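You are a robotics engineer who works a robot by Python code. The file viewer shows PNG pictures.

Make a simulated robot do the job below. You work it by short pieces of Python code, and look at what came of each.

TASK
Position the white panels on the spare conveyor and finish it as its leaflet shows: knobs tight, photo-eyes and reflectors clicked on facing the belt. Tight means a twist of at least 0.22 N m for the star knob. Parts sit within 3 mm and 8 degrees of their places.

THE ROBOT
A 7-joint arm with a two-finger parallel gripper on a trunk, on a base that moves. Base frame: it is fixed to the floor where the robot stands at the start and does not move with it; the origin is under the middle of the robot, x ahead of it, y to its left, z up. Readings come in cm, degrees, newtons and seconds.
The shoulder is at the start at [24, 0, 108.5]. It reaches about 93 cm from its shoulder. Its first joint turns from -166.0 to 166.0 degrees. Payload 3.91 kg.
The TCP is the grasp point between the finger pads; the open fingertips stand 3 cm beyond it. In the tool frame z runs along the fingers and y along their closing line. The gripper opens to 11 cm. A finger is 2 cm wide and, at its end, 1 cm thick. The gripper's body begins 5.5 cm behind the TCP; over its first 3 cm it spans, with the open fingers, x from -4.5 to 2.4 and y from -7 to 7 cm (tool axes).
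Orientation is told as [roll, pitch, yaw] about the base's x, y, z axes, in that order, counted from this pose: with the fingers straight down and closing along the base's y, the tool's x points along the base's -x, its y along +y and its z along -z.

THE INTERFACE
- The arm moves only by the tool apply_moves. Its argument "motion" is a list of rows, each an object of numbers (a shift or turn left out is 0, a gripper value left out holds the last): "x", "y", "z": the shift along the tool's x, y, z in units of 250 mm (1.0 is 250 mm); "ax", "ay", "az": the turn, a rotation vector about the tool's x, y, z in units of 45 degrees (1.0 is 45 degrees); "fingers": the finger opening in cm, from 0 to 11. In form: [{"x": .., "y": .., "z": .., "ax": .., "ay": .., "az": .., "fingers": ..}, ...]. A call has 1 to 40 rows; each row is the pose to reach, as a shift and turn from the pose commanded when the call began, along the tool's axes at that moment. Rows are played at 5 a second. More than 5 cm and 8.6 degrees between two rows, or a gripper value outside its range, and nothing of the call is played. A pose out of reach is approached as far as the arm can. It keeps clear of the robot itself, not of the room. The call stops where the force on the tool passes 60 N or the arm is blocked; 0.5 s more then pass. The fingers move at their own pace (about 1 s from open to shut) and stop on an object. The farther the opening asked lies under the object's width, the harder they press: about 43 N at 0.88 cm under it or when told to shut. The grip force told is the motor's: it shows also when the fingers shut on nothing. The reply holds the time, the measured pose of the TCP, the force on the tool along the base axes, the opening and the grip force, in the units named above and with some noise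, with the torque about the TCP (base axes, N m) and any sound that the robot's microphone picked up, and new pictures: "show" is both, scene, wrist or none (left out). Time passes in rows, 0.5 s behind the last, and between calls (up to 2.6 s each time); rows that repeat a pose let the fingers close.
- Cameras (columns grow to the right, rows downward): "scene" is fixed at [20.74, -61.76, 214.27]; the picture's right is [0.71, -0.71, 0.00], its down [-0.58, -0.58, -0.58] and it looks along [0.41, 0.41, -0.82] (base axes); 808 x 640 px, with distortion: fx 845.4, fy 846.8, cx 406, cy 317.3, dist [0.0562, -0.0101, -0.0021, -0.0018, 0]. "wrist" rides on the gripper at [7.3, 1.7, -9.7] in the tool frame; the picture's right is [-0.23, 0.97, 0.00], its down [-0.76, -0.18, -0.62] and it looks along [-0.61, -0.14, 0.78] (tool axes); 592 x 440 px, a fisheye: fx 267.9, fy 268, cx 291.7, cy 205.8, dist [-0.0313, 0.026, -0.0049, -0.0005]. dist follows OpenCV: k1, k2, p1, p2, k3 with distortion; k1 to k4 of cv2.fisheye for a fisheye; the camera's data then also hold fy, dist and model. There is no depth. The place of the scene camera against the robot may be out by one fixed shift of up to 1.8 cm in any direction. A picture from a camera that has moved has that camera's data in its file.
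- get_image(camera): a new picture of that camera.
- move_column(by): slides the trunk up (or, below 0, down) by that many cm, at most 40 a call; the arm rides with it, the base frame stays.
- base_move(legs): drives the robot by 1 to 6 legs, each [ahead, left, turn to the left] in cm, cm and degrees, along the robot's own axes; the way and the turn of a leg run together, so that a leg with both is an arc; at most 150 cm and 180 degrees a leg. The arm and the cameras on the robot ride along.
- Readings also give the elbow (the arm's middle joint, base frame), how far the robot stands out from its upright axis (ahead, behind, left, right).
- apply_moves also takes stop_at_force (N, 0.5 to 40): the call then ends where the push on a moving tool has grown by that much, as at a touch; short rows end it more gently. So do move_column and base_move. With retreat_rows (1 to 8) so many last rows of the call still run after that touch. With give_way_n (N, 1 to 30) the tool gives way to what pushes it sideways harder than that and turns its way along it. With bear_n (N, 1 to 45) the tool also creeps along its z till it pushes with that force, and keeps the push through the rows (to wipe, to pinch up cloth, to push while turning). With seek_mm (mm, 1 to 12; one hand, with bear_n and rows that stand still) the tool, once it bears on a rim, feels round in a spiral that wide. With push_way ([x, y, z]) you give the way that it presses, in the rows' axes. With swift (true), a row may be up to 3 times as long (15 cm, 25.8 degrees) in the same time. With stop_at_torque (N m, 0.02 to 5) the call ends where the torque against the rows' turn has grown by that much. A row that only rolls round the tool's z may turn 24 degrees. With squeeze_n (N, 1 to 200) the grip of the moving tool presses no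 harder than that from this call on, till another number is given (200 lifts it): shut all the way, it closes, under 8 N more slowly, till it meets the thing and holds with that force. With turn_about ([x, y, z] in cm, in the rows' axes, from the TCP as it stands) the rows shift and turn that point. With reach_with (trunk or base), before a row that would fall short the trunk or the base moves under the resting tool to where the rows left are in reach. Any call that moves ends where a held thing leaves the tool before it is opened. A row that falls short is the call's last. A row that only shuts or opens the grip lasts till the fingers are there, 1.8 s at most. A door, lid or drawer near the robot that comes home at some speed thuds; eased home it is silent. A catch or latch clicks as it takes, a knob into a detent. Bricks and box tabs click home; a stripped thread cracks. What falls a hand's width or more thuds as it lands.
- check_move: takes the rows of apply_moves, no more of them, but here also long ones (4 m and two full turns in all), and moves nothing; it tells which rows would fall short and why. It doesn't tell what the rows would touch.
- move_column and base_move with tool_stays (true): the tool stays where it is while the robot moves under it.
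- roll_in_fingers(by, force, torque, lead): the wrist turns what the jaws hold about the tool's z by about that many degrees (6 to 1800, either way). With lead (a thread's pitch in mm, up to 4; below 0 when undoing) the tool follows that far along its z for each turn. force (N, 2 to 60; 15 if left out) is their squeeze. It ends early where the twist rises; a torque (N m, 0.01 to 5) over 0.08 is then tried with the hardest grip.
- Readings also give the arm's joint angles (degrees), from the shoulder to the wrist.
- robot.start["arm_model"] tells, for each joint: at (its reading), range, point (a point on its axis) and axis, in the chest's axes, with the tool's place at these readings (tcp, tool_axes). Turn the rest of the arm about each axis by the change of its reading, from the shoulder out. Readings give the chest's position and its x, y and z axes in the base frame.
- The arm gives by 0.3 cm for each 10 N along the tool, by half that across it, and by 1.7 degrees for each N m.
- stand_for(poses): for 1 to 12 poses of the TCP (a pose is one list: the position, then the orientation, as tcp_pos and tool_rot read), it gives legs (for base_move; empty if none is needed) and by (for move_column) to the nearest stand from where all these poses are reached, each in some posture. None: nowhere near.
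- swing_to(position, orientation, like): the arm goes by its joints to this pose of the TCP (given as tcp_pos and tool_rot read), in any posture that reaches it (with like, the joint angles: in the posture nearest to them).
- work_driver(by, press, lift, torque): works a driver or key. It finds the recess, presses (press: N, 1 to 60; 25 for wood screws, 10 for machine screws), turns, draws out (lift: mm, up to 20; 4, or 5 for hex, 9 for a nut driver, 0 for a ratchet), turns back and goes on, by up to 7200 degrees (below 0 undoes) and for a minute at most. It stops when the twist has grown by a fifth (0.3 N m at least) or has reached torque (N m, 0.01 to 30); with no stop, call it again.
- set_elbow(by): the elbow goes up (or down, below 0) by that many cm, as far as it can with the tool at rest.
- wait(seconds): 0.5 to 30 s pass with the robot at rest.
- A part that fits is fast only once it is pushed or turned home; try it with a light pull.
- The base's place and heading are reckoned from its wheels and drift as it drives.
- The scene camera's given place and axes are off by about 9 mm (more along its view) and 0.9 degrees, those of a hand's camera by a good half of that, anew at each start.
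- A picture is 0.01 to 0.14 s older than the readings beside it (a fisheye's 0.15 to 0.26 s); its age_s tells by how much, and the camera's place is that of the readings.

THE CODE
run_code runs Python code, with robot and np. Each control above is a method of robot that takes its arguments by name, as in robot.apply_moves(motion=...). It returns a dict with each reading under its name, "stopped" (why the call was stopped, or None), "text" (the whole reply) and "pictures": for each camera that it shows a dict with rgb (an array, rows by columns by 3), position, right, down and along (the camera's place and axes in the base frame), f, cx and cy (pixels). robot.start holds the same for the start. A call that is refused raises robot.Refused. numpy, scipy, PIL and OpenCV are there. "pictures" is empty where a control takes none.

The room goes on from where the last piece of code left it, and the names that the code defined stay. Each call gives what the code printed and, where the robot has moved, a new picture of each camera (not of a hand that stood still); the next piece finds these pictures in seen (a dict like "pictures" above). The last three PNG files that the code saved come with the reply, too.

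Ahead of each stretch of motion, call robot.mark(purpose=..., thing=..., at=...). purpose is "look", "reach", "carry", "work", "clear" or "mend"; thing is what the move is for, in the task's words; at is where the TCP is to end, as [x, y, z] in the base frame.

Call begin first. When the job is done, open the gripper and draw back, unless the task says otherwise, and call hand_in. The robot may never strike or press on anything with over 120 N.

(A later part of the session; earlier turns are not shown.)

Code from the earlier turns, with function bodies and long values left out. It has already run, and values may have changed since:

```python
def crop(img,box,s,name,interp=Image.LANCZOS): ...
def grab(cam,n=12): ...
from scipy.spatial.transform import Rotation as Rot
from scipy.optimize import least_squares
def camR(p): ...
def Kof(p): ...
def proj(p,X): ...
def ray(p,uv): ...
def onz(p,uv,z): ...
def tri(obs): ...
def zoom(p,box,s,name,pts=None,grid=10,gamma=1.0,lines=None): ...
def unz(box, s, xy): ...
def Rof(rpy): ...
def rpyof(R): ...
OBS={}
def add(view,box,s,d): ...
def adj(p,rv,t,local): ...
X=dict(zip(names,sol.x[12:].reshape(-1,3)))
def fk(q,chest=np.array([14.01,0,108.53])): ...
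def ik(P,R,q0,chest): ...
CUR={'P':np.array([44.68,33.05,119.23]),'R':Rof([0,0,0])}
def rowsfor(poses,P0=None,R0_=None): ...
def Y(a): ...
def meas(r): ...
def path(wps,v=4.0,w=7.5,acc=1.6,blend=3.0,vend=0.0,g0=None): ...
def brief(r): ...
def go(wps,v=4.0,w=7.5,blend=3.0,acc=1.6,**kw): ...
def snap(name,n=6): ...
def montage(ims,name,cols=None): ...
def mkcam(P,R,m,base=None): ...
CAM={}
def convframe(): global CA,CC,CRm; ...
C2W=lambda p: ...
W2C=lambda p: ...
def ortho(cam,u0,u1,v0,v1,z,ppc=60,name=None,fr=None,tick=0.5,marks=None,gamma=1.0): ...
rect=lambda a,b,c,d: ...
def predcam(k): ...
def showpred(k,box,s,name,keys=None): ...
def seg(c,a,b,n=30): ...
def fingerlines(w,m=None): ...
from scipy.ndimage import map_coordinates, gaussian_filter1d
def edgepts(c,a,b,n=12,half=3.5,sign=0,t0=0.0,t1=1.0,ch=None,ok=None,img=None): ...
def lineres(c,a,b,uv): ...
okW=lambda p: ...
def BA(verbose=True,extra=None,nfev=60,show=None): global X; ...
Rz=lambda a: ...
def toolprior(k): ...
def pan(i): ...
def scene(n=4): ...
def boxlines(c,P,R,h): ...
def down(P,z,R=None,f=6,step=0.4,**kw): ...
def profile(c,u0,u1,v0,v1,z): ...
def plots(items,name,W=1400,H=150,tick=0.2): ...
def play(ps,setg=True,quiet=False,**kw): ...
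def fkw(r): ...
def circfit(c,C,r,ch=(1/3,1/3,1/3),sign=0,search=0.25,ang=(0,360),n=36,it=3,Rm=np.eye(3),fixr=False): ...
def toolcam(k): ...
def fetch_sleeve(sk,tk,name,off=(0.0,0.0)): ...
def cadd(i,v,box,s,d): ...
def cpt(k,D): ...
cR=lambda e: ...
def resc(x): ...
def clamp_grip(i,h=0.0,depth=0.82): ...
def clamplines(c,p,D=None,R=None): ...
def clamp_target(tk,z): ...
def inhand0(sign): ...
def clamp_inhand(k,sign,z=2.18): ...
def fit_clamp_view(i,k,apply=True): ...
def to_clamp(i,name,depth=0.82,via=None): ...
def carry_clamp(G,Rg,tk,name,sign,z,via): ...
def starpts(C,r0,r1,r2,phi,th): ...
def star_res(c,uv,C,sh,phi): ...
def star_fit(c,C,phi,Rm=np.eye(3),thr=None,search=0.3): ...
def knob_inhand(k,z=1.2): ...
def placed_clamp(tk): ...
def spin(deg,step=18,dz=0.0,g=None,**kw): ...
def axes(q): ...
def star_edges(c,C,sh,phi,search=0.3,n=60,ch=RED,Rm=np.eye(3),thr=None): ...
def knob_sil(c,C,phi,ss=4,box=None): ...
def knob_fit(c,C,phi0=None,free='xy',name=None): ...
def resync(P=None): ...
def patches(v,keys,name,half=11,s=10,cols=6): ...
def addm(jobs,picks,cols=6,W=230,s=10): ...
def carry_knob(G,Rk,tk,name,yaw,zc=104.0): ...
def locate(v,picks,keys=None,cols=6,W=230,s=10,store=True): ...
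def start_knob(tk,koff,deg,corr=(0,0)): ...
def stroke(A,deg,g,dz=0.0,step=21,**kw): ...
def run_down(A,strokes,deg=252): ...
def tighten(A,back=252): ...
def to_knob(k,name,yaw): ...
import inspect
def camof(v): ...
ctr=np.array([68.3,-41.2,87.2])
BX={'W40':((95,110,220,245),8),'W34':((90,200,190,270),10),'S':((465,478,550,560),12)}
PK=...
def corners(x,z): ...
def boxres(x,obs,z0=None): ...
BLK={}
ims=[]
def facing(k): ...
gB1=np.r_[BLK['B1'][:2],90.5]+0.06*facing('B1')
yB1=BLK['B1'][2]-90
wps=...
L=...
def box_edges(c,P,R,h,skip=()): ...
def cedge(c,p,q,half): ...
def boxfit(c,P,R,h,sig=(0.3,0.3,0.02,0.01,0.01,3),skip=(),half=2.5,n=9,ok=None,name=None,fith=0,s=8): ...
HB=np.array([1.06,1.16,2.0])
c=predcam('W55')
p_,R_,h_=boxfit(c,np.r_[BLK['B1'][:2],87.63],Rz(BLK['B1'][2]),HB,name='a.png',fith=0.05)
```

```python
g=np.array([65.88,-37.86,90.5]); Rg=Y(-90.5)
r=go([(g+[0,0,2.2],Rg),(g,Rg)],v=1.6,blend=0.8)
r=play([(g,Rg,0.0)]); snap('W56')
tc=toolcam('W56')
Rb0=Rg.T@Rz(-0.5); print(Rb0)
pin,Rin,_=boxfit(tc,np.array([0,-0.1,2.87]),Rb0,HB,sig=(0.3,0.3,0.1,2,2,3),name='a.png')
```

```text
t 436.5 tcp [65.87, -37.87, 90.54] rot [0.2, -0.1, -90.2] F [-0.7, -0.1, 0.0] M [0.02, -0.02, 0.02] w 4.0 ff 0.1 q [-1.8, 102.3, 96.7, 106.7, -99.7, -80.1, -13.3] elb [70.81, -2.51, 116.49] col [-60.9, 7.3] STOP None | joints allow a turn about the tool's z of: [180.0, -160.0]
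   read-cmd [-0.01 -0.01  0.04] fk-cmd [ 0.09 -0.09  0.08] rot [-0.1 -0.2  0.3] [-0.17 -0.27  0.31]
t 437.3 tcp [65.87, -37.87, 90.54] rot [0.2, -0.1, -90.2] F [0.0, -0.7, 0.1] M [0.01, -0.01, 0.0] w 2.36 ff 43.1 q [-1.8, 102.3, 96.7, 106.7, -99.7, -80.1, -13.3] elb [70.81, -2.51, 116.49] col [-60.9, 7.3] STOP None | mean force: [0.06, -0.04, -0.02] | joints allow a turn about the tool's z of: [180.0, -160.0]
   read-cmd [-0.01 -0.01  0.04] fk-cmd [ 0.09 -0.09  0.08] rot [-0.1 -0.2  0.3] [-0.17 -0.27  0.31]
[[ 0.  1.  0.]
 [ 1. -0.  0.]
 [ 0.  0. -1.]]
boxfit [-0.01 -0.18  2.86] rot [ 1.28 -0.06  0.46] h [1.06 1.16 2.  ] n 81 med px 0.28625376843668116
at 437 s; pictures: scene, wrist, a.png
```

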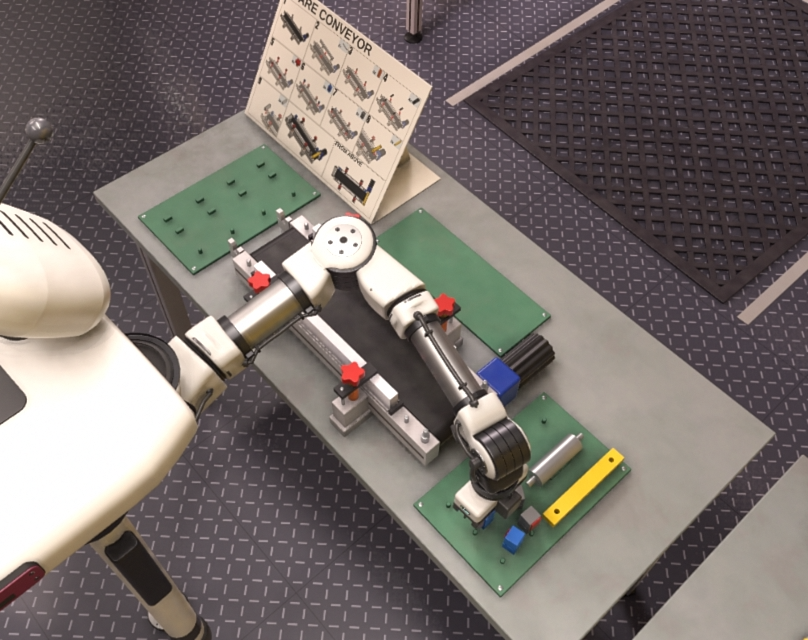

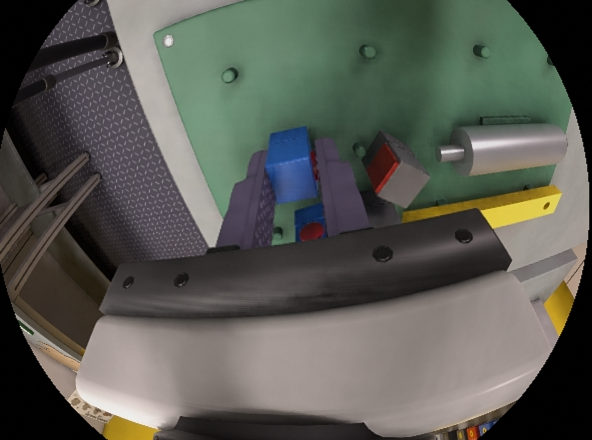

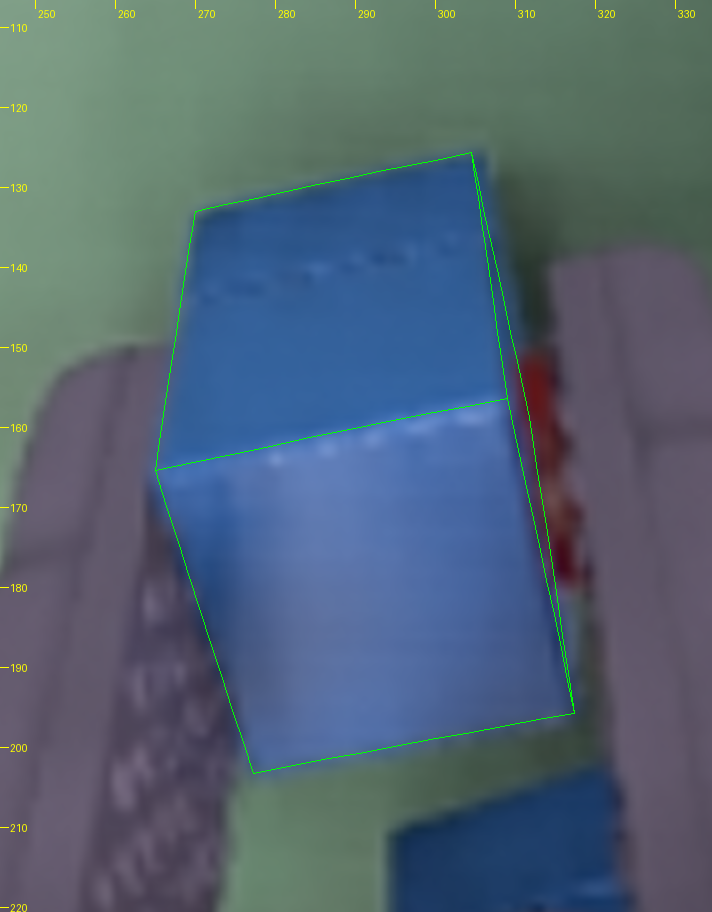

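```python
Rq=Y(CA+90); bo=np.array([0,-0.15,0])
tP=X['pegFL']-Rq@bo
wps=[(np.r_[CUR['P'][:2],97.0],Y(-85)),(np.array([70.5,-26,103]),Y(-45)),(np.array([76,7,103.2]),Y(45)),(np.r_[tP[:2],102.5],Rq),(np.r_[tP[:2],99.1],Rq)]
print(robot.check_move(motion=rowsfor(wps))['text'])
robot.mark(purpose='carry',thing='photo-eye',at=[round(tP[0],1),round(tP[1],1),96.6])
r=go(wps,blend=3.0); snap('W57')
c=predcam('W57'); print(toolprior('W57')[0],tP)
ks=[k for k in X if 0<proj(c,X[k])[0][0]<592 and 0<proj(c,X[k])[0][1]<260]
print([(k,proj(c,X[k])[0].round(0),sum(1 for o in OBS if o[1]==k)) for k in ks])
zoom(c,(100,0,500,270),3,'z.png',pts=proj(c,[X[k] for k in ks]),gamma=0.8,grid=50)
```

```text
every row is in reach
t 443.5 tcp [81.79, 22.52, 99.07] rot [0.0, 0.0, 87.5] F [0.7, -0.1, -0.3] M [0.01, 0.0, -0.01] w 2.36 ff 43.9 q [-76.2, 104.7, 88.0, 97.9, -104.7, -89.8, -109.6] elb [47.29, 32.74, 118.96] col [-60.9, 7.3] STOP None | joints allow a turn about the tool's z of: [280.0, -60.0]
   read-cmd [-0.09  0.14 -0.03] fk-cmd [0.04 0.19 0.07] rot [ 0.    0.   -0.04] [ 0.07 -0.17 -0.01]
[81.86 22.5  99.09] [81.88 22.38 93.18]
[('blkFL_or', array([153.,  17.]), 5), ('blkNL_ol', array([527.,  12.]), 10), ('c1b', array([427., 249.]), 4), ('c1s', array([427., 239.]), 4), ('c2b', array([400., 245.]), 5), ('c2s', array([405., 232.]), 5), ('forkFi', array([317., 175.]), 6), ('forkFo', array([323., 203.]), 6), ('forkNi', array([448., 153.]), 6), ('forkNo', array([446., 181.]), 6), ('mL1', array([470., 170.]), 4), ('mL4', array([230., 212.]), 4), ('mP1', array([157.,  70.]), 7), ('pegFL', array([292., 137.]), 5), ('pegNL', array([473., 111.]), 5), ('pinFL', array([135.,  36.]), 5), ('pinFLb', array([175.,  30.]), 3), ('railFLi', array([321., 164.]), 5), ('railFLo', array([283., 172.]), 6),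 ('railNLi', array([446., 144.]), 5), ('railNLo', array([474., 141.]), 5), ('sl1', array([461., 209.]), 3), ('sl2', array([400., 221.]), 4), ('sl3', array([331., 234.]), 4), ('sl4', array([262., 245.]), 4), ('studFL', array([164.,  17.]), 4), ('studFLb', array([205.,  17.]), 5), ('blkFL_ol', array([167.,  56.]), 3), ('mP4', array([ 81., 112.]), 3), ('p1La', array([131., 112.]), 3), ('p1La0', array([149., 100.]), 2), ('p1Lb', array([117., 119.]), 3), ('p2La', array([ 94., 128.]), 2), ('p2La0', array([113., 118.]), 0), ('p2Lb', array([ 84., 134.]), 2)]
at 444 s; pictures: scene, wrist, z.png
```

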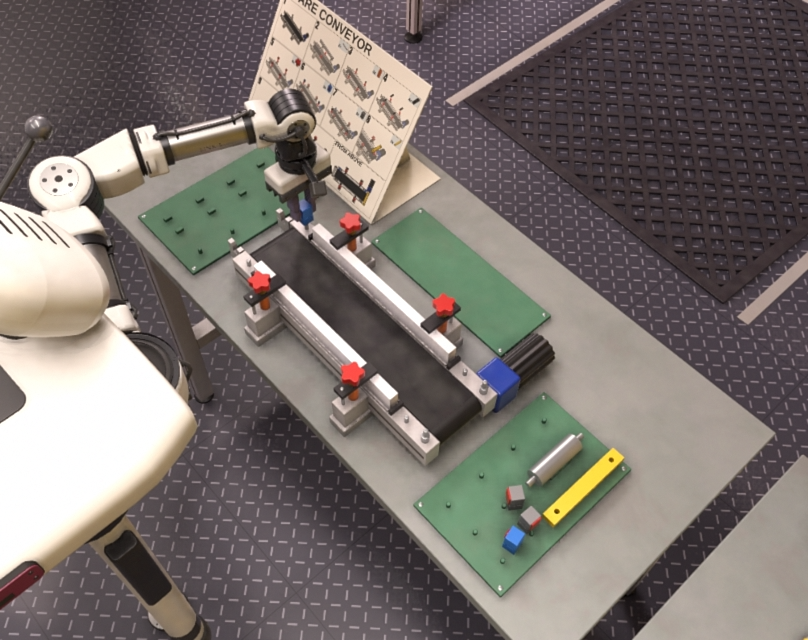

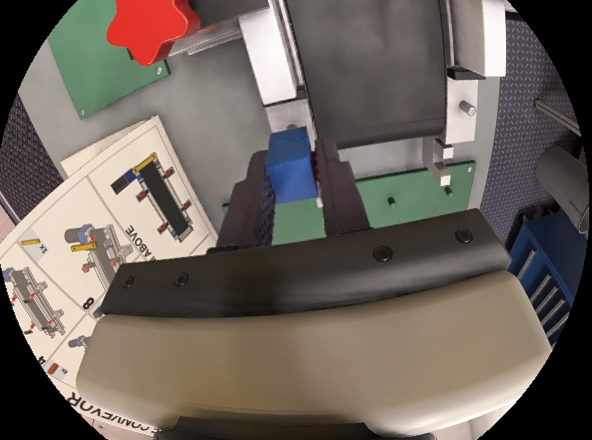

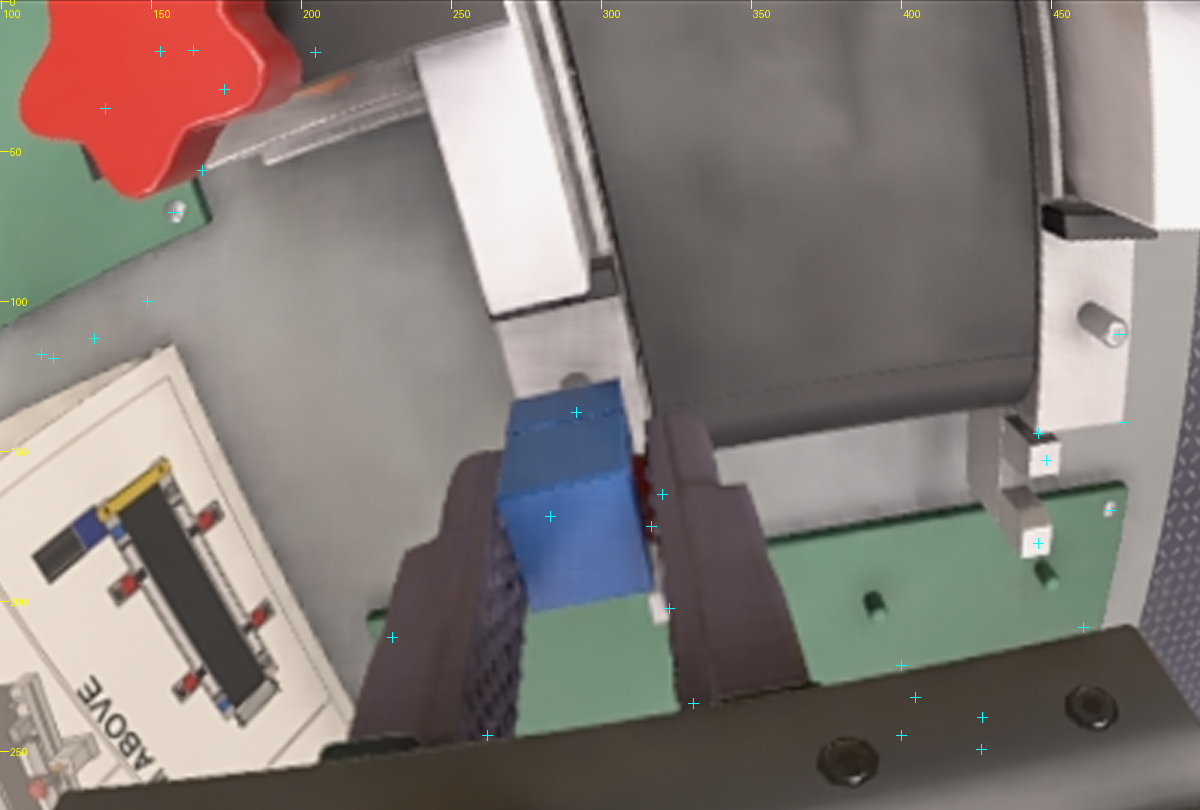

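```python
ks=['pegNL','forkNi','forkNo','railNLo','mL1','mP1','forkFo']
montage(patches('W57',ks,None),'m.png',6)
tc=toolcam('W57'); pin,Rin,_=boxfit(tc,np.array([0,-0.15,2.87]),Rq.T@Rz(CA+180),HB,sig=(0.3,0.3,0.1,2,2,3),name='a.png')
c=predcam('W57'); th=np.linspace(0,2*np.pi,40); ring=lambda C,r_:np.array(C)+np.c_[r_*np.cos(th),r_*np.sin(th),0*th]
zoom(c,(258,80,326,145),14,'b.png',lines=[proj(c,ring(np.r_[X['pegFL'][:2],91.7],0.4))],gamma=1.0)
print(X['railFLo'],X['railFLi'],X['railNLo'],X['railNLi'],W2C(X['pegFL']),W2C(X['pegFR']),W2C(X['pegNL']),W2C(X['pegNR']))
```

```text
boxfit [-0.02 -0.14  2.83] rot [-0.09  0.64 -0.71] h [1.06 1.16 2.  ] n 81 med px 0.3114327124830917
[83.63 25.55 91.8 ] [80.75 25.65 91.81] [67.57 26.22 91.8 ] [70.44 26.1  91.81] [ 6.58 21.22 93.18] [  6.58 -21.16  93.19] [-6.61 21.21 93.18] [ -6.62 -21.17  93.18]
at 444 s; pictures: m.png, a.png, b.png
```

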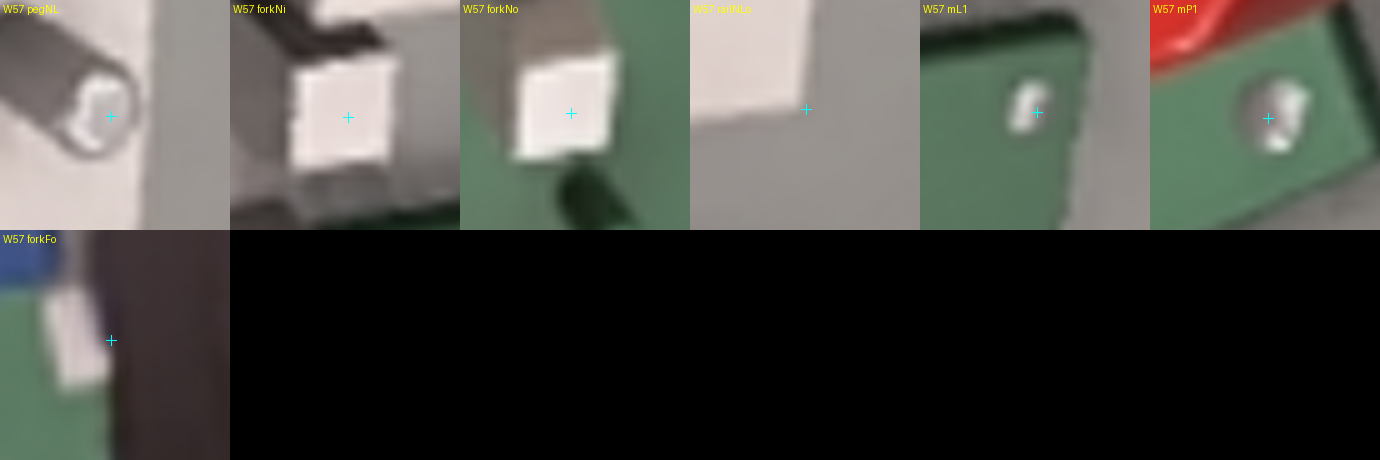

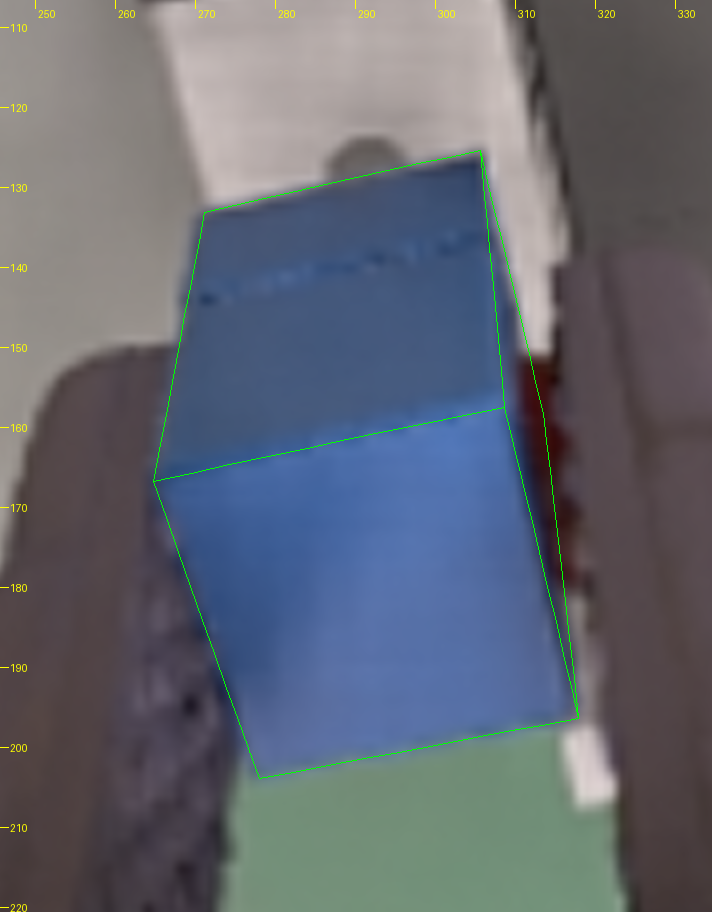

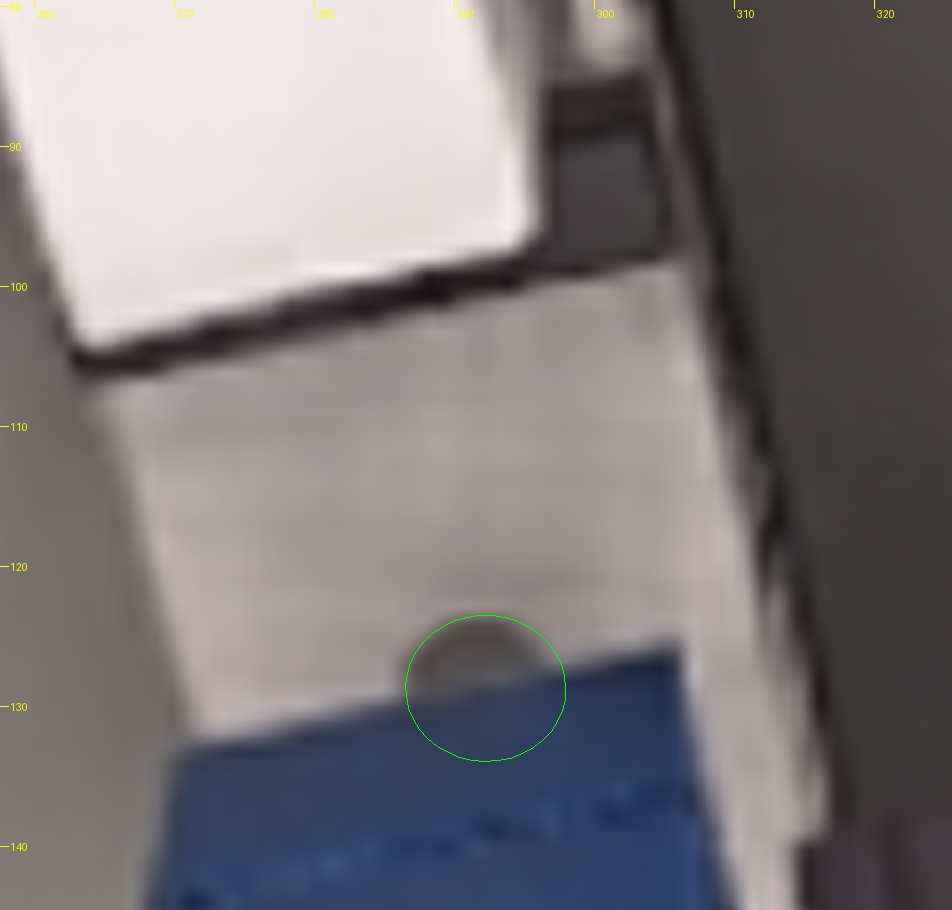

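```python
Pt,Rt=locate('W57',dict(pegNL=(104,112),forkNi=(345,114),forkNo=(566,107),railNLo=(801,106),mL1=(1031,108),mP1=(1272,117)))
bot=np.array([-0.01,-0.15,4.85])
print('block bottom',Pt+Rt@bot,'peg',X['pegFL'],'corr',(X['pegFL']-(Pt+Rt@bot))[:2])
c=CAM['W57']
print(onz(c,unz((258,80,326,145),14,(474,690)),91.75))
```

```text
located [81.86 22.5  99.17] [-0.06 -0.03 87.49] shift [ 0.01  0.02  0.01 -0.   -0.    0.08] rms px 0.11511185524700228
block bottom [82.01 22.51 94.32] peg [82.03 22.37 93.18] corr [ 0.02 -0.13]
[82.09 22.37 91.75]
at 444 s; pictures: none, as the robot has not moved
```

```python
r=down(CUR['P'][:2]+[0.04,-0.12],96.3,f=7,step=0.35); print(r['text'])
```

```text
t 445.9 tcp [81.76, 22.42, 96.8] rot [0.1, 0.0, 87.5] F [0.1, 1.1, 0.9] M [0.02, 0.04, -0.02] w 2.36 ff 43.4 q [-76.0, 103.7, 90.1, 98.8, -103.4, -87.9, -110.2] elb [47.27, 32.97, 117.87] col [-60.9, 7.3] STOP stopped in row 8: the force on the tool changed by as much as was asked; the commanded pose now lies on the row's line, as far along as the tool got | joints allow a turn about the tool's z of: [280.0, -60.0] | heard: snap | stopped in row 8: the force on the tool changed by as much as was asked; the commanded pose now lies on the row's line, as far along as the tool got
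   read-cmd [-0.16  0.16  0.02] fk-cmd [ 0.    0.14 -0.02] rot [ 0.    0.1  -0.04] [0.14 0.01 0.  ]
time: 445.9
tcp_pos: [81.76, 22.42, 96.8]
tool_rot: [0.1, 0.0, 87.5]
force: [0.1, 1.1, 0.9]
moment: [0.02, 0.04, -0.02]
grip_width: 2.36
finger_force: 43.4
joint angles: [-76.0, 103.7, 90.1, 98.8, -103.4, -87.9, -110.2]
elbow: [47.27, 32.97, 117.87]
joints allow a turn about the tool's z of: [280.0, -60.0]
trunk travel left (down, up): [-60.9, 7.3]
robot x, y, heading: [11.19, 0.18, -0.2]
stands out: [76.1, 34.0, 40.1, 34.0]
chest position: [25.31, 0.02, 109.28]
chest axes: [[1.0, -0.0023, 0.0], [0.0023, 1.0, 0.0], [0.0, 0.0, 1.0]]
heard: snap
stopped in row 8: the force on the tool changed by as much as was asked; the commanded pose now lies on the row's line, as far along as the tool got
at 446 s; pictures: scene, wrist
```

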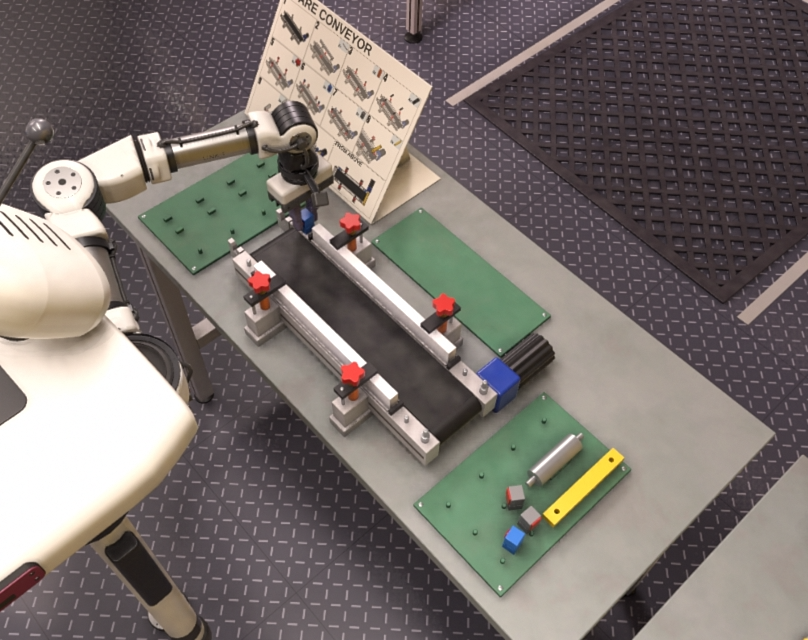

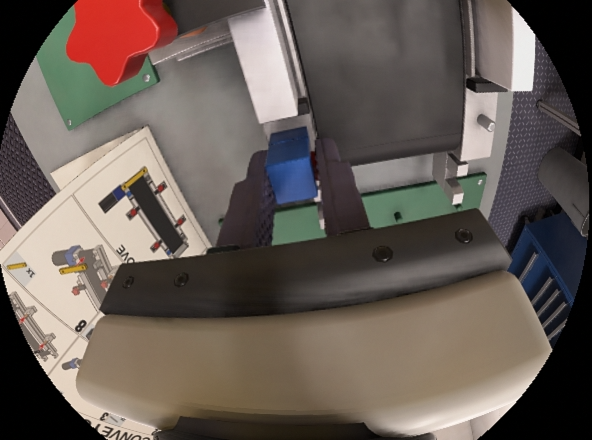

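```python
def hold(P,n=3,steps=2,**kw):
    P0=CUR['P'].copy(); P=np.array(P,float)
    return play([(P0+(P-P0)*i/steps,CUR['R']) for i in range(1,steps+1)]+[(P,CUR['R'])]*(n-1),**kw)
robot.mark(purpose='work',thing='photo-eye',at=[81.9,22.3,96.6])
r=hold(np.r_[CUR['P'][:2],96.35],stop_at_force=20); print(r.get('mean force'))
```

```text
t 446.9 tcp [81.76, 22.41, 96.8] rot [0.1, -0.1, 87.5] F [0.4, 3.7, 9.0] M [0.12, 0.06, -0.03] w 2.36 ff 43.4 q [-75.9, 103.6, 90.1, 98.8, -103.3, -87.9, -110.3] elb [47.5, 32.87, 117.57] col [-60.9, 7.3] STOP None | mean force: [0.84, 3.76, 8.72] | joints allow a turn about the tool's z of: [280.0, -60.0]
   read-cmd [-0.16  0.15  0.45] fk-cmd [0.05 0.07 0.38] rot [ 0.1   0.1  -0.04] [ 0.14 -0.01 -0.  ]
[0.84, 3.76, 8.72]
at 447 s; pictures: scene, wrist
```

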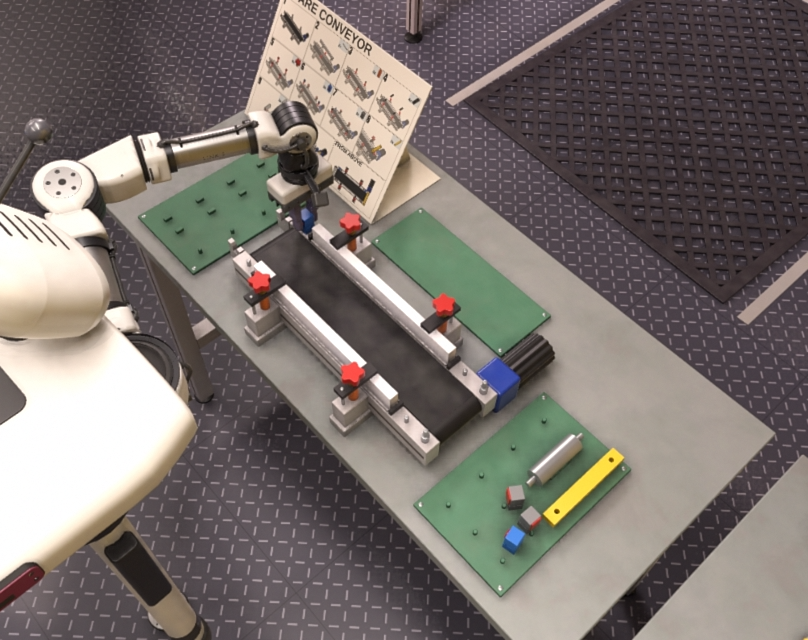

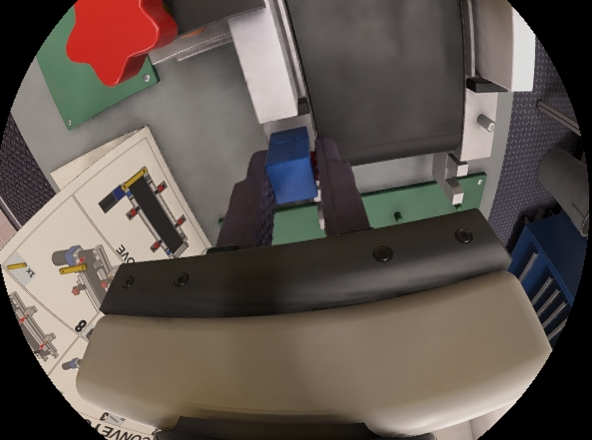

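```python
snap('W58')
r=hold(np.r_[CUR['P'][:2],97.02],steps=3); print(r.get('mean force'),r.get('heard'))
snap('W59')
ks=['pegNL','forkNi','forkNo','railNLo','mL1','mP1']
montage(patches('W58',ks,None)+patches('W59',ks,None),'m.png',6)
zoom(scene(8),(285,195,335,245),16,'z.png',gamma=0.8)
```

```text
t 447.9 tcp [81.76, 22.41, 96.8] rot [0.1, -0.1, 87.5] F [1.6, 3.8, -3.9] M [0.04, 0.01, -0.03] w 2.36 ff 43.2 q [-76.0, 103.6, 89.9, 98.9, -103.3, -88.0, -110.4] elb [47.49, 33.1, 117.8] col [-60.9, 7.3] STOP None | mean force: [0.38, 2.72, -4.19] | joints allow a turn about the tool's z of: [280.0, -60.0]
   read-cmd [-0.16  0.15 -0.22] fk-cmd [ 0.01  0.06 -0.2 ] rot [ 0.1   0.1  -0.04] [ 0.13 -0.08  0.05]
[0.38, 2.72, -4.19] None
at 448 s; pictures: scene, wrist, m.png, z.png
```

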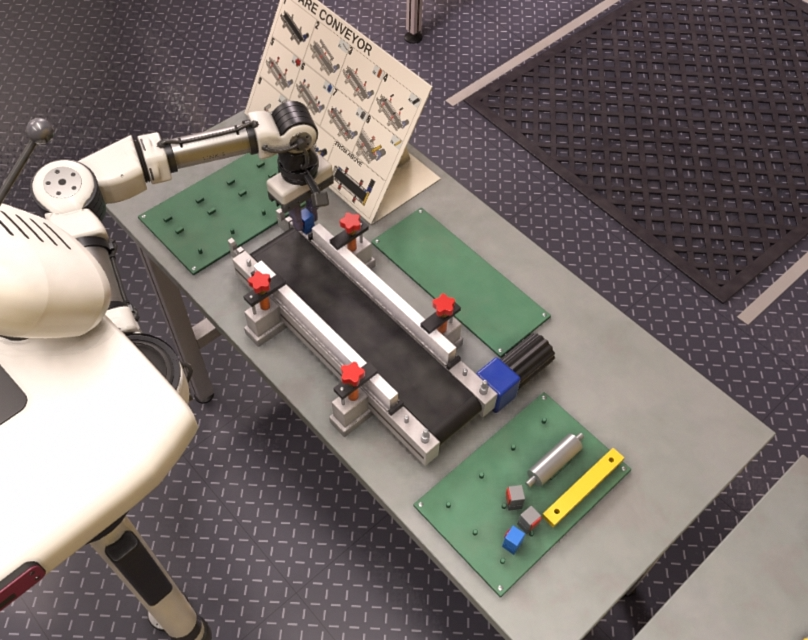

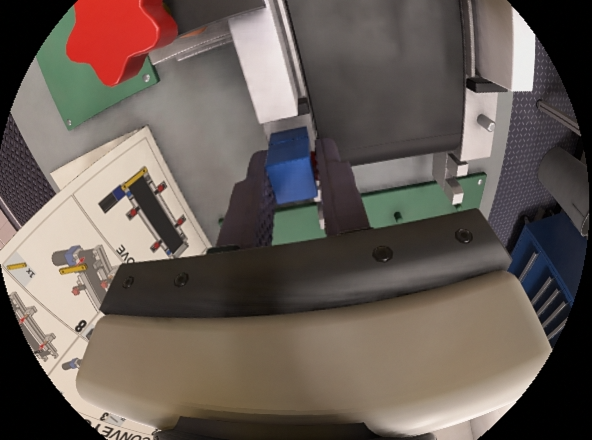

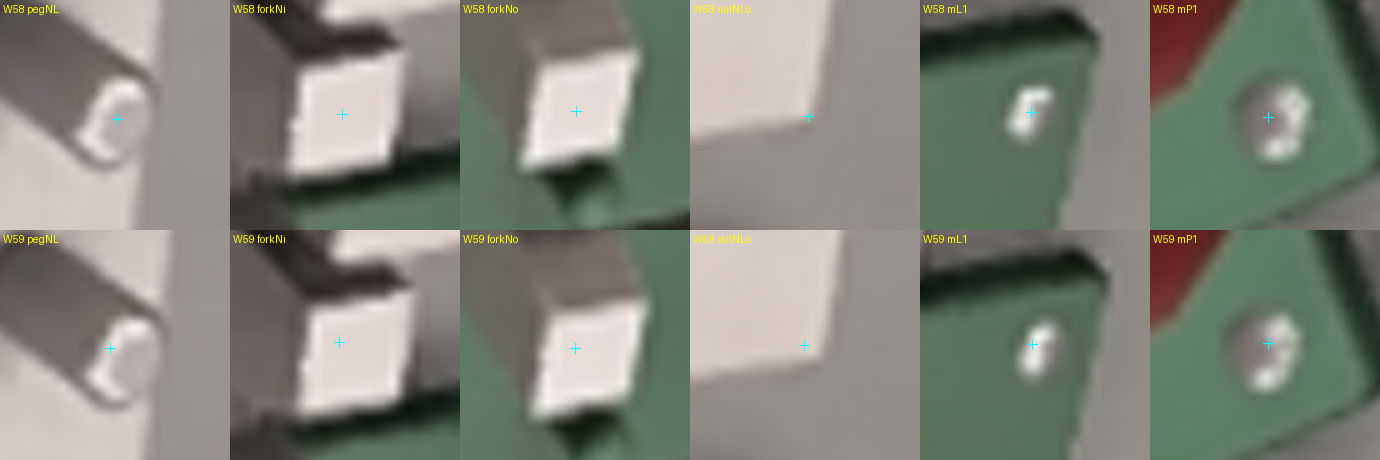

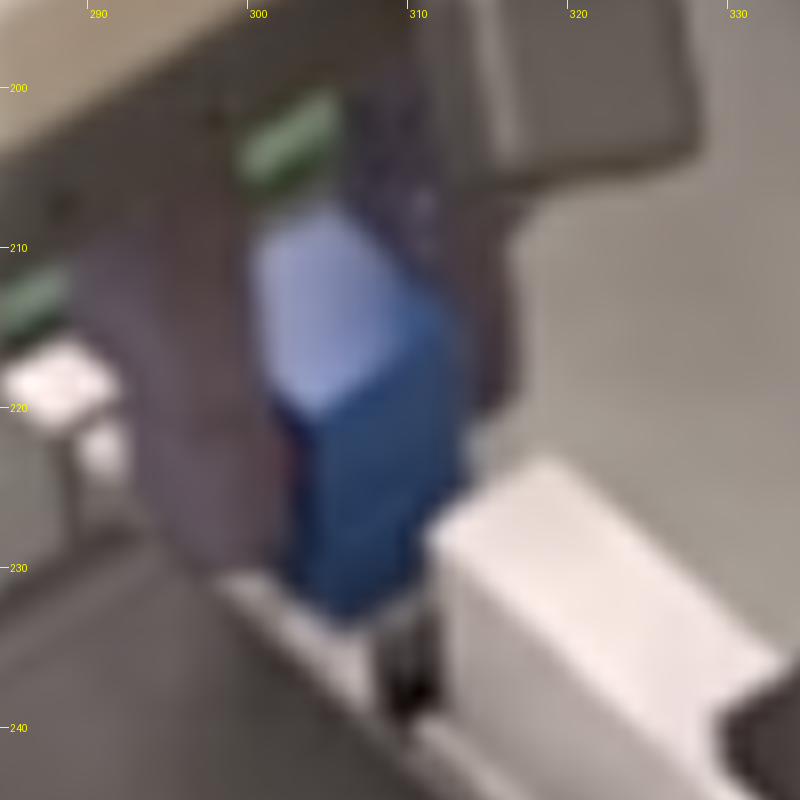

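```python
robot.mark(purpose='clear',thing='photo-eye',at=[81.9,22.4,102.0])
r=play([(np.r_[CUR['P'][0]-0.04,CUR['P'][1]+0.06,96.82],CUR['R'],4.0)])
gB2=np.r_[BLK['B2'][:2],90.5]+0.15*facing('B2'); yB2=BLK['B2'][2]-90
wps=[(np.r_[CUR['P'][:2],102.5],CUR['R']),(np.array([76,7,103]),Y(65)),(np.array([70,-27,102]),Y(25)),(gB2+[0,0,7],Y(yB2)),(gB2+[0,0,3.4],Y(yB2))]
print(robot.check_move(motion=rowsfor(wps))['text'])
robot.mark(purpose='reach',thing='photo-eye',at=[round(float(v),1) for v in gB2])
r=go(wps,blend=2.5); snap('W60')
c=predcam('W60'); tp=toolprior('W60')[0]
p_,R_,h_=boxfit(c,np.r_[BLK['B2'][:2],87.63],Rz(BLK['B2'][2]),HB,name='a.png')
print(tp,p_+0.15*R_[:,0]-tp)
```

```text
t 448.6 tcp [81.76, 22.39, 96.8] rot [0.1, -0.1, 87.5] F [0.0, 0.3, -0.9] M [0.0, -0.01, 0.02] w 3.97 ff 0.0 q [-76.0, 103.5, 90.0, 98.9, -103.2, -88.0, -110.3] elb [47.49, 33.1, 117.8] col [-60.9, 7.3] STOP None | joints allow a turn about the tool's z of: [280.0, -60.0]
   read-cmd [-0.12  0.07 -0.02] fk-cmd [ 0.03  0.03 -0.11] rot [ 0.1   0.1  -0.04] [ 0.15 -0.   -0.03]
every row is in reach
t 453.7 tcp [66.24, -43.68, 93.89] rot [0.2, -0.1, 9.0] F [0.5, -0.4, -0.3] M [0.02, 0.02, 0.05] w 3.97 ff 0.0 q [7.0, 102.3, 94.0, 95.4, -101.9, -85.1, -110.6] elb [69.94, -8.2, 116.8] col [-60.9, 7.3] STOP None | joints allow a turn about the tool's z of: [280.0, -70.0]
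   read-cmd [ 0.22  0.01 -0.01] fk-cmd [ 0.1  -0.02 -0.1 ] rot [ 0.21 -0.07  0.05] [ 0.13 -0.04  0.08]
boxfit [ 65.99 -43.84  87.76] rot [-0.   -0.    0.66] h [1.06 1.16 2.  ] n 81 med px 0.29559549153657055
[ 66.09 -43.69  93.86] [-0.13  0.   -6.09]
at 454 s; pictures: scene, wrist, a.png
```

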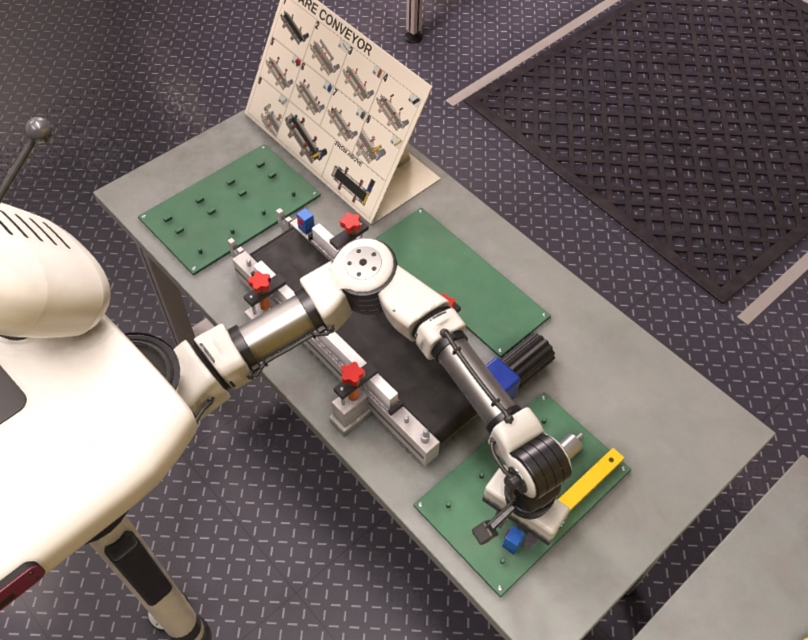

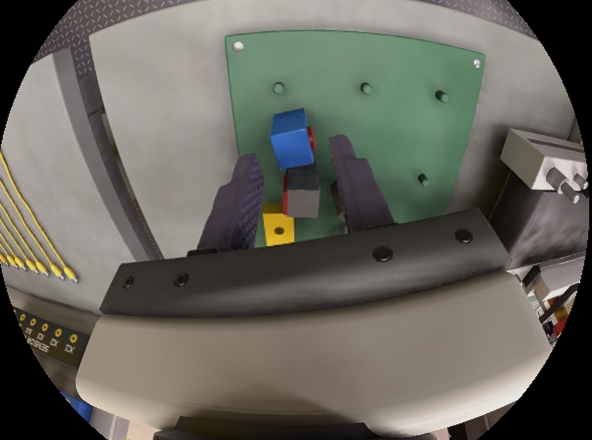

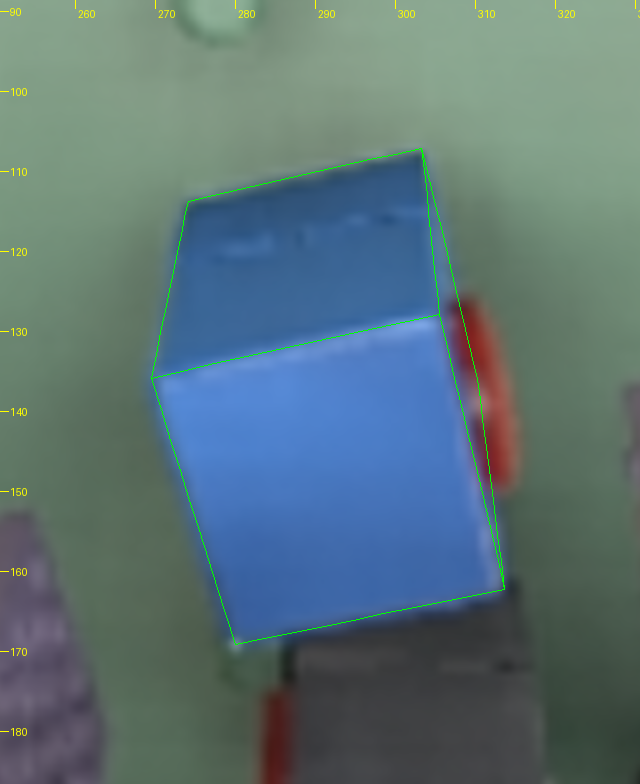

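```python
g=np.array([65.97,-43.69,90.5]); Rg=Y(9.3)
r=go([(g+[0,0,2.2],Rg),(g,Rg)],v=1.6,blend=0.8)
r=play([(g,Rg,0.0)]); assert 2.2<r['grip_width']<2.5
tP=X['pegFR']-Rq@bo
wps=[(np.r_[CUR['P'][:2],97.5],Y(15)),(np.array([74,-29,102.3]),Y(55)),(np.r_[tP[:2],102.3],Rq),(np.r_[tP[:2],99.1],Rq)]
ck=robot.check_move(motion=rowsfor(wps))['text']; print(ck); assert 'every row' in ck
robot.mark(purpose='carry',thing='photo-eye',at=[round(tP[0],1),round(tP[1],1),96.8])
r=go(wps,blend=2.5); snap('W61')
c=predcam('W61'); print(toolprior('W61')[0],tP)
ks=[k for k in X if 0<proj(c,X[k])[0][0]<592 and 0<proj(c,X[k])[0][1]<260]
print([(k,proj(c,X[k])[0].round(0),sum(1 for o in OBS if o[1]==k)) for k in ks])
zoom(c,(100,0,500,270),3,'z.png',pts=proj(c,[X[k] for k in ks]),gamma=0.8,grid=50)
tc=toolcam('W61'); pin,Rin,_=boxfit(tc,np.array([0,-0.15,2.87]),Rq.T@Rz(CA+180),HB,sig=(0.3,0.3,0.1,2,2,3),name='a.png')
```

```text
t 454.7 tcp [66.05, -43.8, 90.3] rot [0.2, -0.1, 8.9] F [-0.2, -0.3, 1.1] M [0.02, 0.05, 0.04] w 3.97 ff 0.1 q [7.4, 99.3, 96.3, 95.8, -98.7, -83.1, -111.2] elb [70.35, -8.2, 114.87] col [-60.9, 7.3] STOP None | joints allow a turn about the tool's z of: [280.0, -70.0]
   read-cmd [ 0.08 -0.11 -0.2 ] fk-cmd [ 0.08 -0.09 -0.2 ] rot [ 0.21 -0.07 -0.4 ] [ 0.21 -0.03 -0.36]
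t 455.7 tcp [66.05, -43.8, 90.31] rot [0.2, -0.1, 9.5] F [-0.2, 0.0, -0.4] M [-0.03, -0.01, 0.02] w 2.39 ff 42.7 q [7.3, 99.3, 96.3, 95.8, -98.7, -83.1, -111.7] elb [70.35, -8.2, 114.87] col [-60.9, 7.3] STOP None | mean force: [0.25, -0.13, -0.03] | joints allow a turn about the tool's z of: [280.0, -70.0]
   read-cmd [ 0.08 -0.11 -0.19] fk-cmd [ 0.16 -0.04 -0.2 ] rot [ 0.21 -0.07  0.2 ] [ 0.21 -0.03  0.24]
every row is in reach
t 459.1 tcp [80.11, -19.96, 99.02] rot [0.0, 0.0, 87.4] F [-0.4, -0.7, -0.6] M [0.04, 0.01, -0.02] w 2.39 ff 43.0 q [-29.5, 107.3, 88.6, 103.7, -107.1, -87.2, -161.5] elb [66.74, 13.38, 120.28] col [-60.9, 7.3] STOP None | joints allow a turn about the tool's z of: [330.0, -10.0]
   read-cmd [ 0.05 -0.   -0.08] fk-cmd [ 0.13 -0.01 -0.2 ] rot [ 0.    0.   -0.14] [-0.06 -0.06 -0.17]
[ 80.14 -19.98  98.99] [ 80.06 -19.96  93.19]
[('blkFR_or', array([241., 227.]), 3), ('blkNR_ol', array([504., 202.]), 7), ('blkNR_or', array([510., 178.]), 5), ('mP2', array([191., 149.]), 4), ('mR2', array([160.,  37.]), 4), ('pegFR', array([294., 140.]), 5), ('pegNR', array([474., 113.]), 7), ('pinFRb', array([257., 237.]), 2), ('pinNR', array([526., 225.]), 7), ('pinNRb', array([499., 192.]), 5), ('postF', array([274.,  82.]), 8), ('postN', array([492.,  58.]), 6), ('railFRi', array([294.,  40.]), 5), ('railFRo', array([248.,  51.]), 5), ('railNRi', array([446.,  25.]), 1), ('railNRo', array([479.,  25.]), 4), ('studFRb', array([280., 233.]), 3), ('studNR', array([514., 237.]), 4), ('studNRb', array([483., 195.]), 4), ('mP3', array([115., 175.]), 1), ('p1Ra', array([162., 173.]), 1), ('p1Ra0', array([175., 156.]), 1), ('p1Rb', array([148., 178.]), 1), ('p2Ra', array([125., 184.]), 1), ('p2Ra0', array([139., 167.]), 1), ('p2Rb', array([114., 188.]), 1)]
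boxfit [ 0.32 -0.04  2.06] rot [ 1.85 -2.11  0.47] h [1.06 1.16 2.  ] n 81 med px 0.4415183070011126
at 459 s; pictures: scene, wrist, z.png, a.png
```

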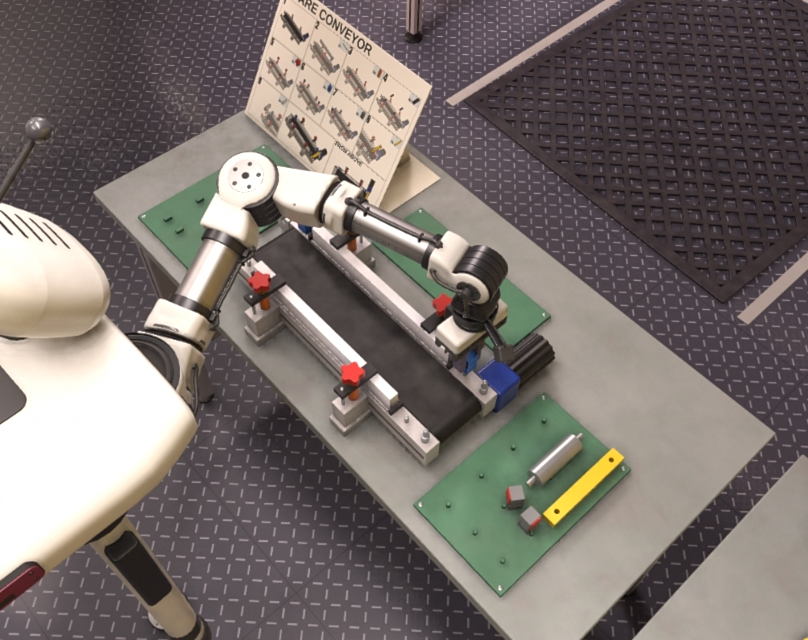

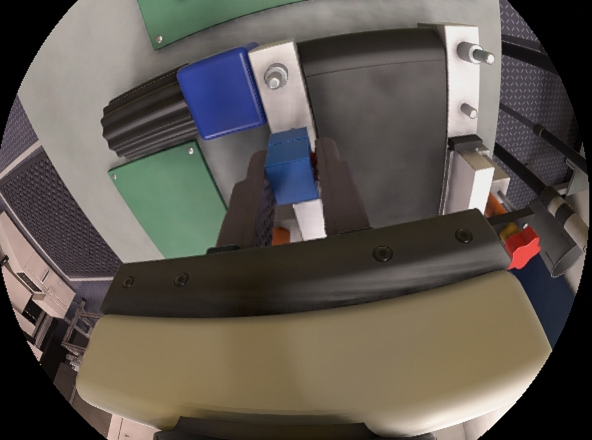

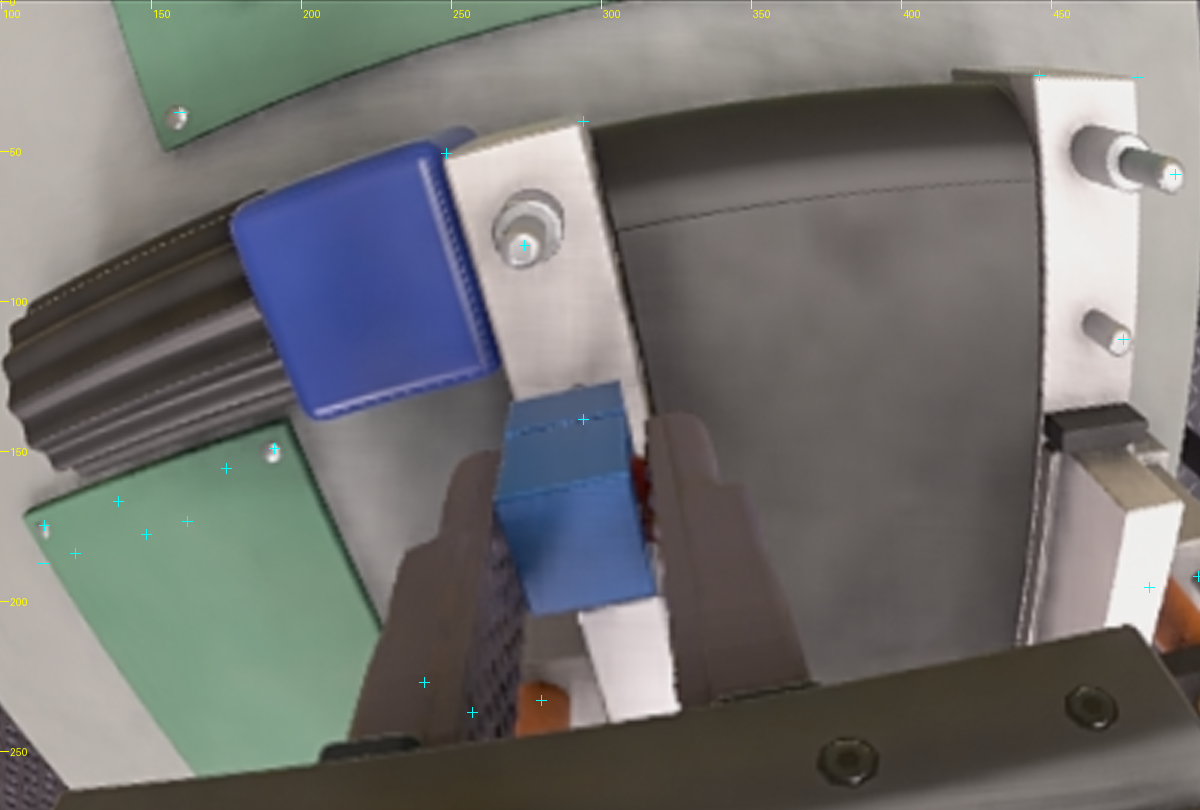

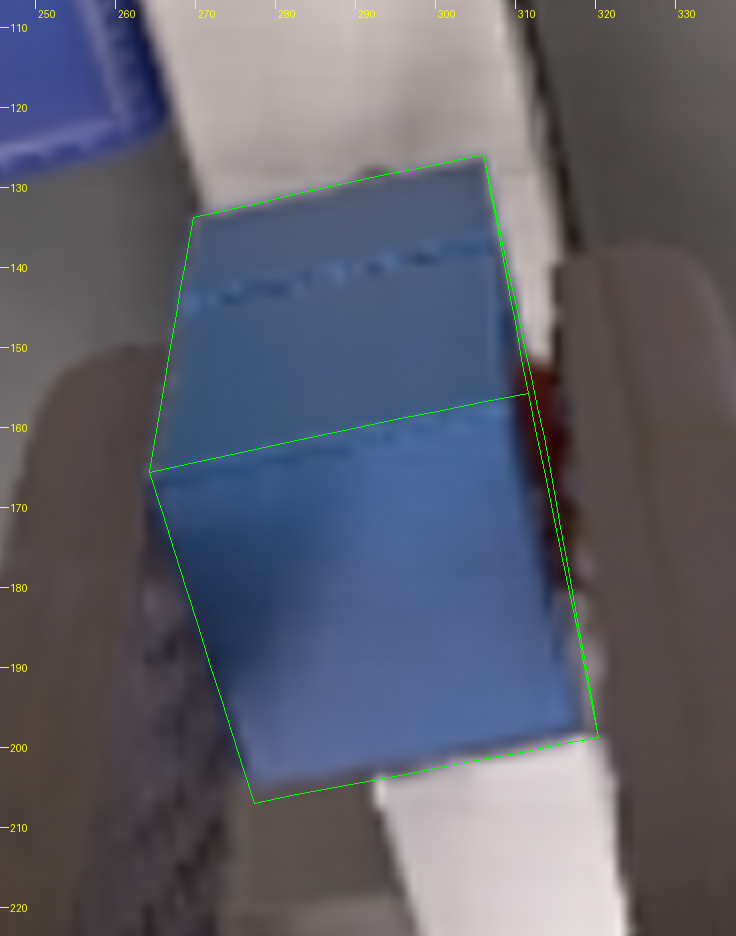

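```python
src=inspect.getsource(boxfit)
src=src.replace("return np.r_[W*((proj(c,p_+(Ls*h_)@R_.T)-E)*N).sum(1)/0.35,x/sig]","e=W*((proj(c,p_+(Ls*h_)@R_.T)-E)*N).sum(1)/0.35; return np.r_[0.6*np.sign(e)*np.sqrt(np.log1p(e*e)),x/sig]").replace("loss='cauchy',","")
exec(src)
tc=toolcam('W61'); pin,Rin,_=boxfit(tc,np.array([0,-0.15,2.68]),Rq.T@Rz(CA+180),HB,sig=(0.3,0.1,0.03,0.3,0.5,1),half=1.8,name='a.png')
ks=['pegNR','postN','postF','railFRi','railFRo','railNRo','mP2','mR2']
montage(patches('W61',ks,None),'m.png',6)
```

```text
boxfit [ 0.03 -0.13  2.67] rot [-0.06 -0.15 -0.29] h [1.06 1.16 2.  ] n 81 med px 0.24827419029218062
at 459 s; pictures: a.png, m.png
```

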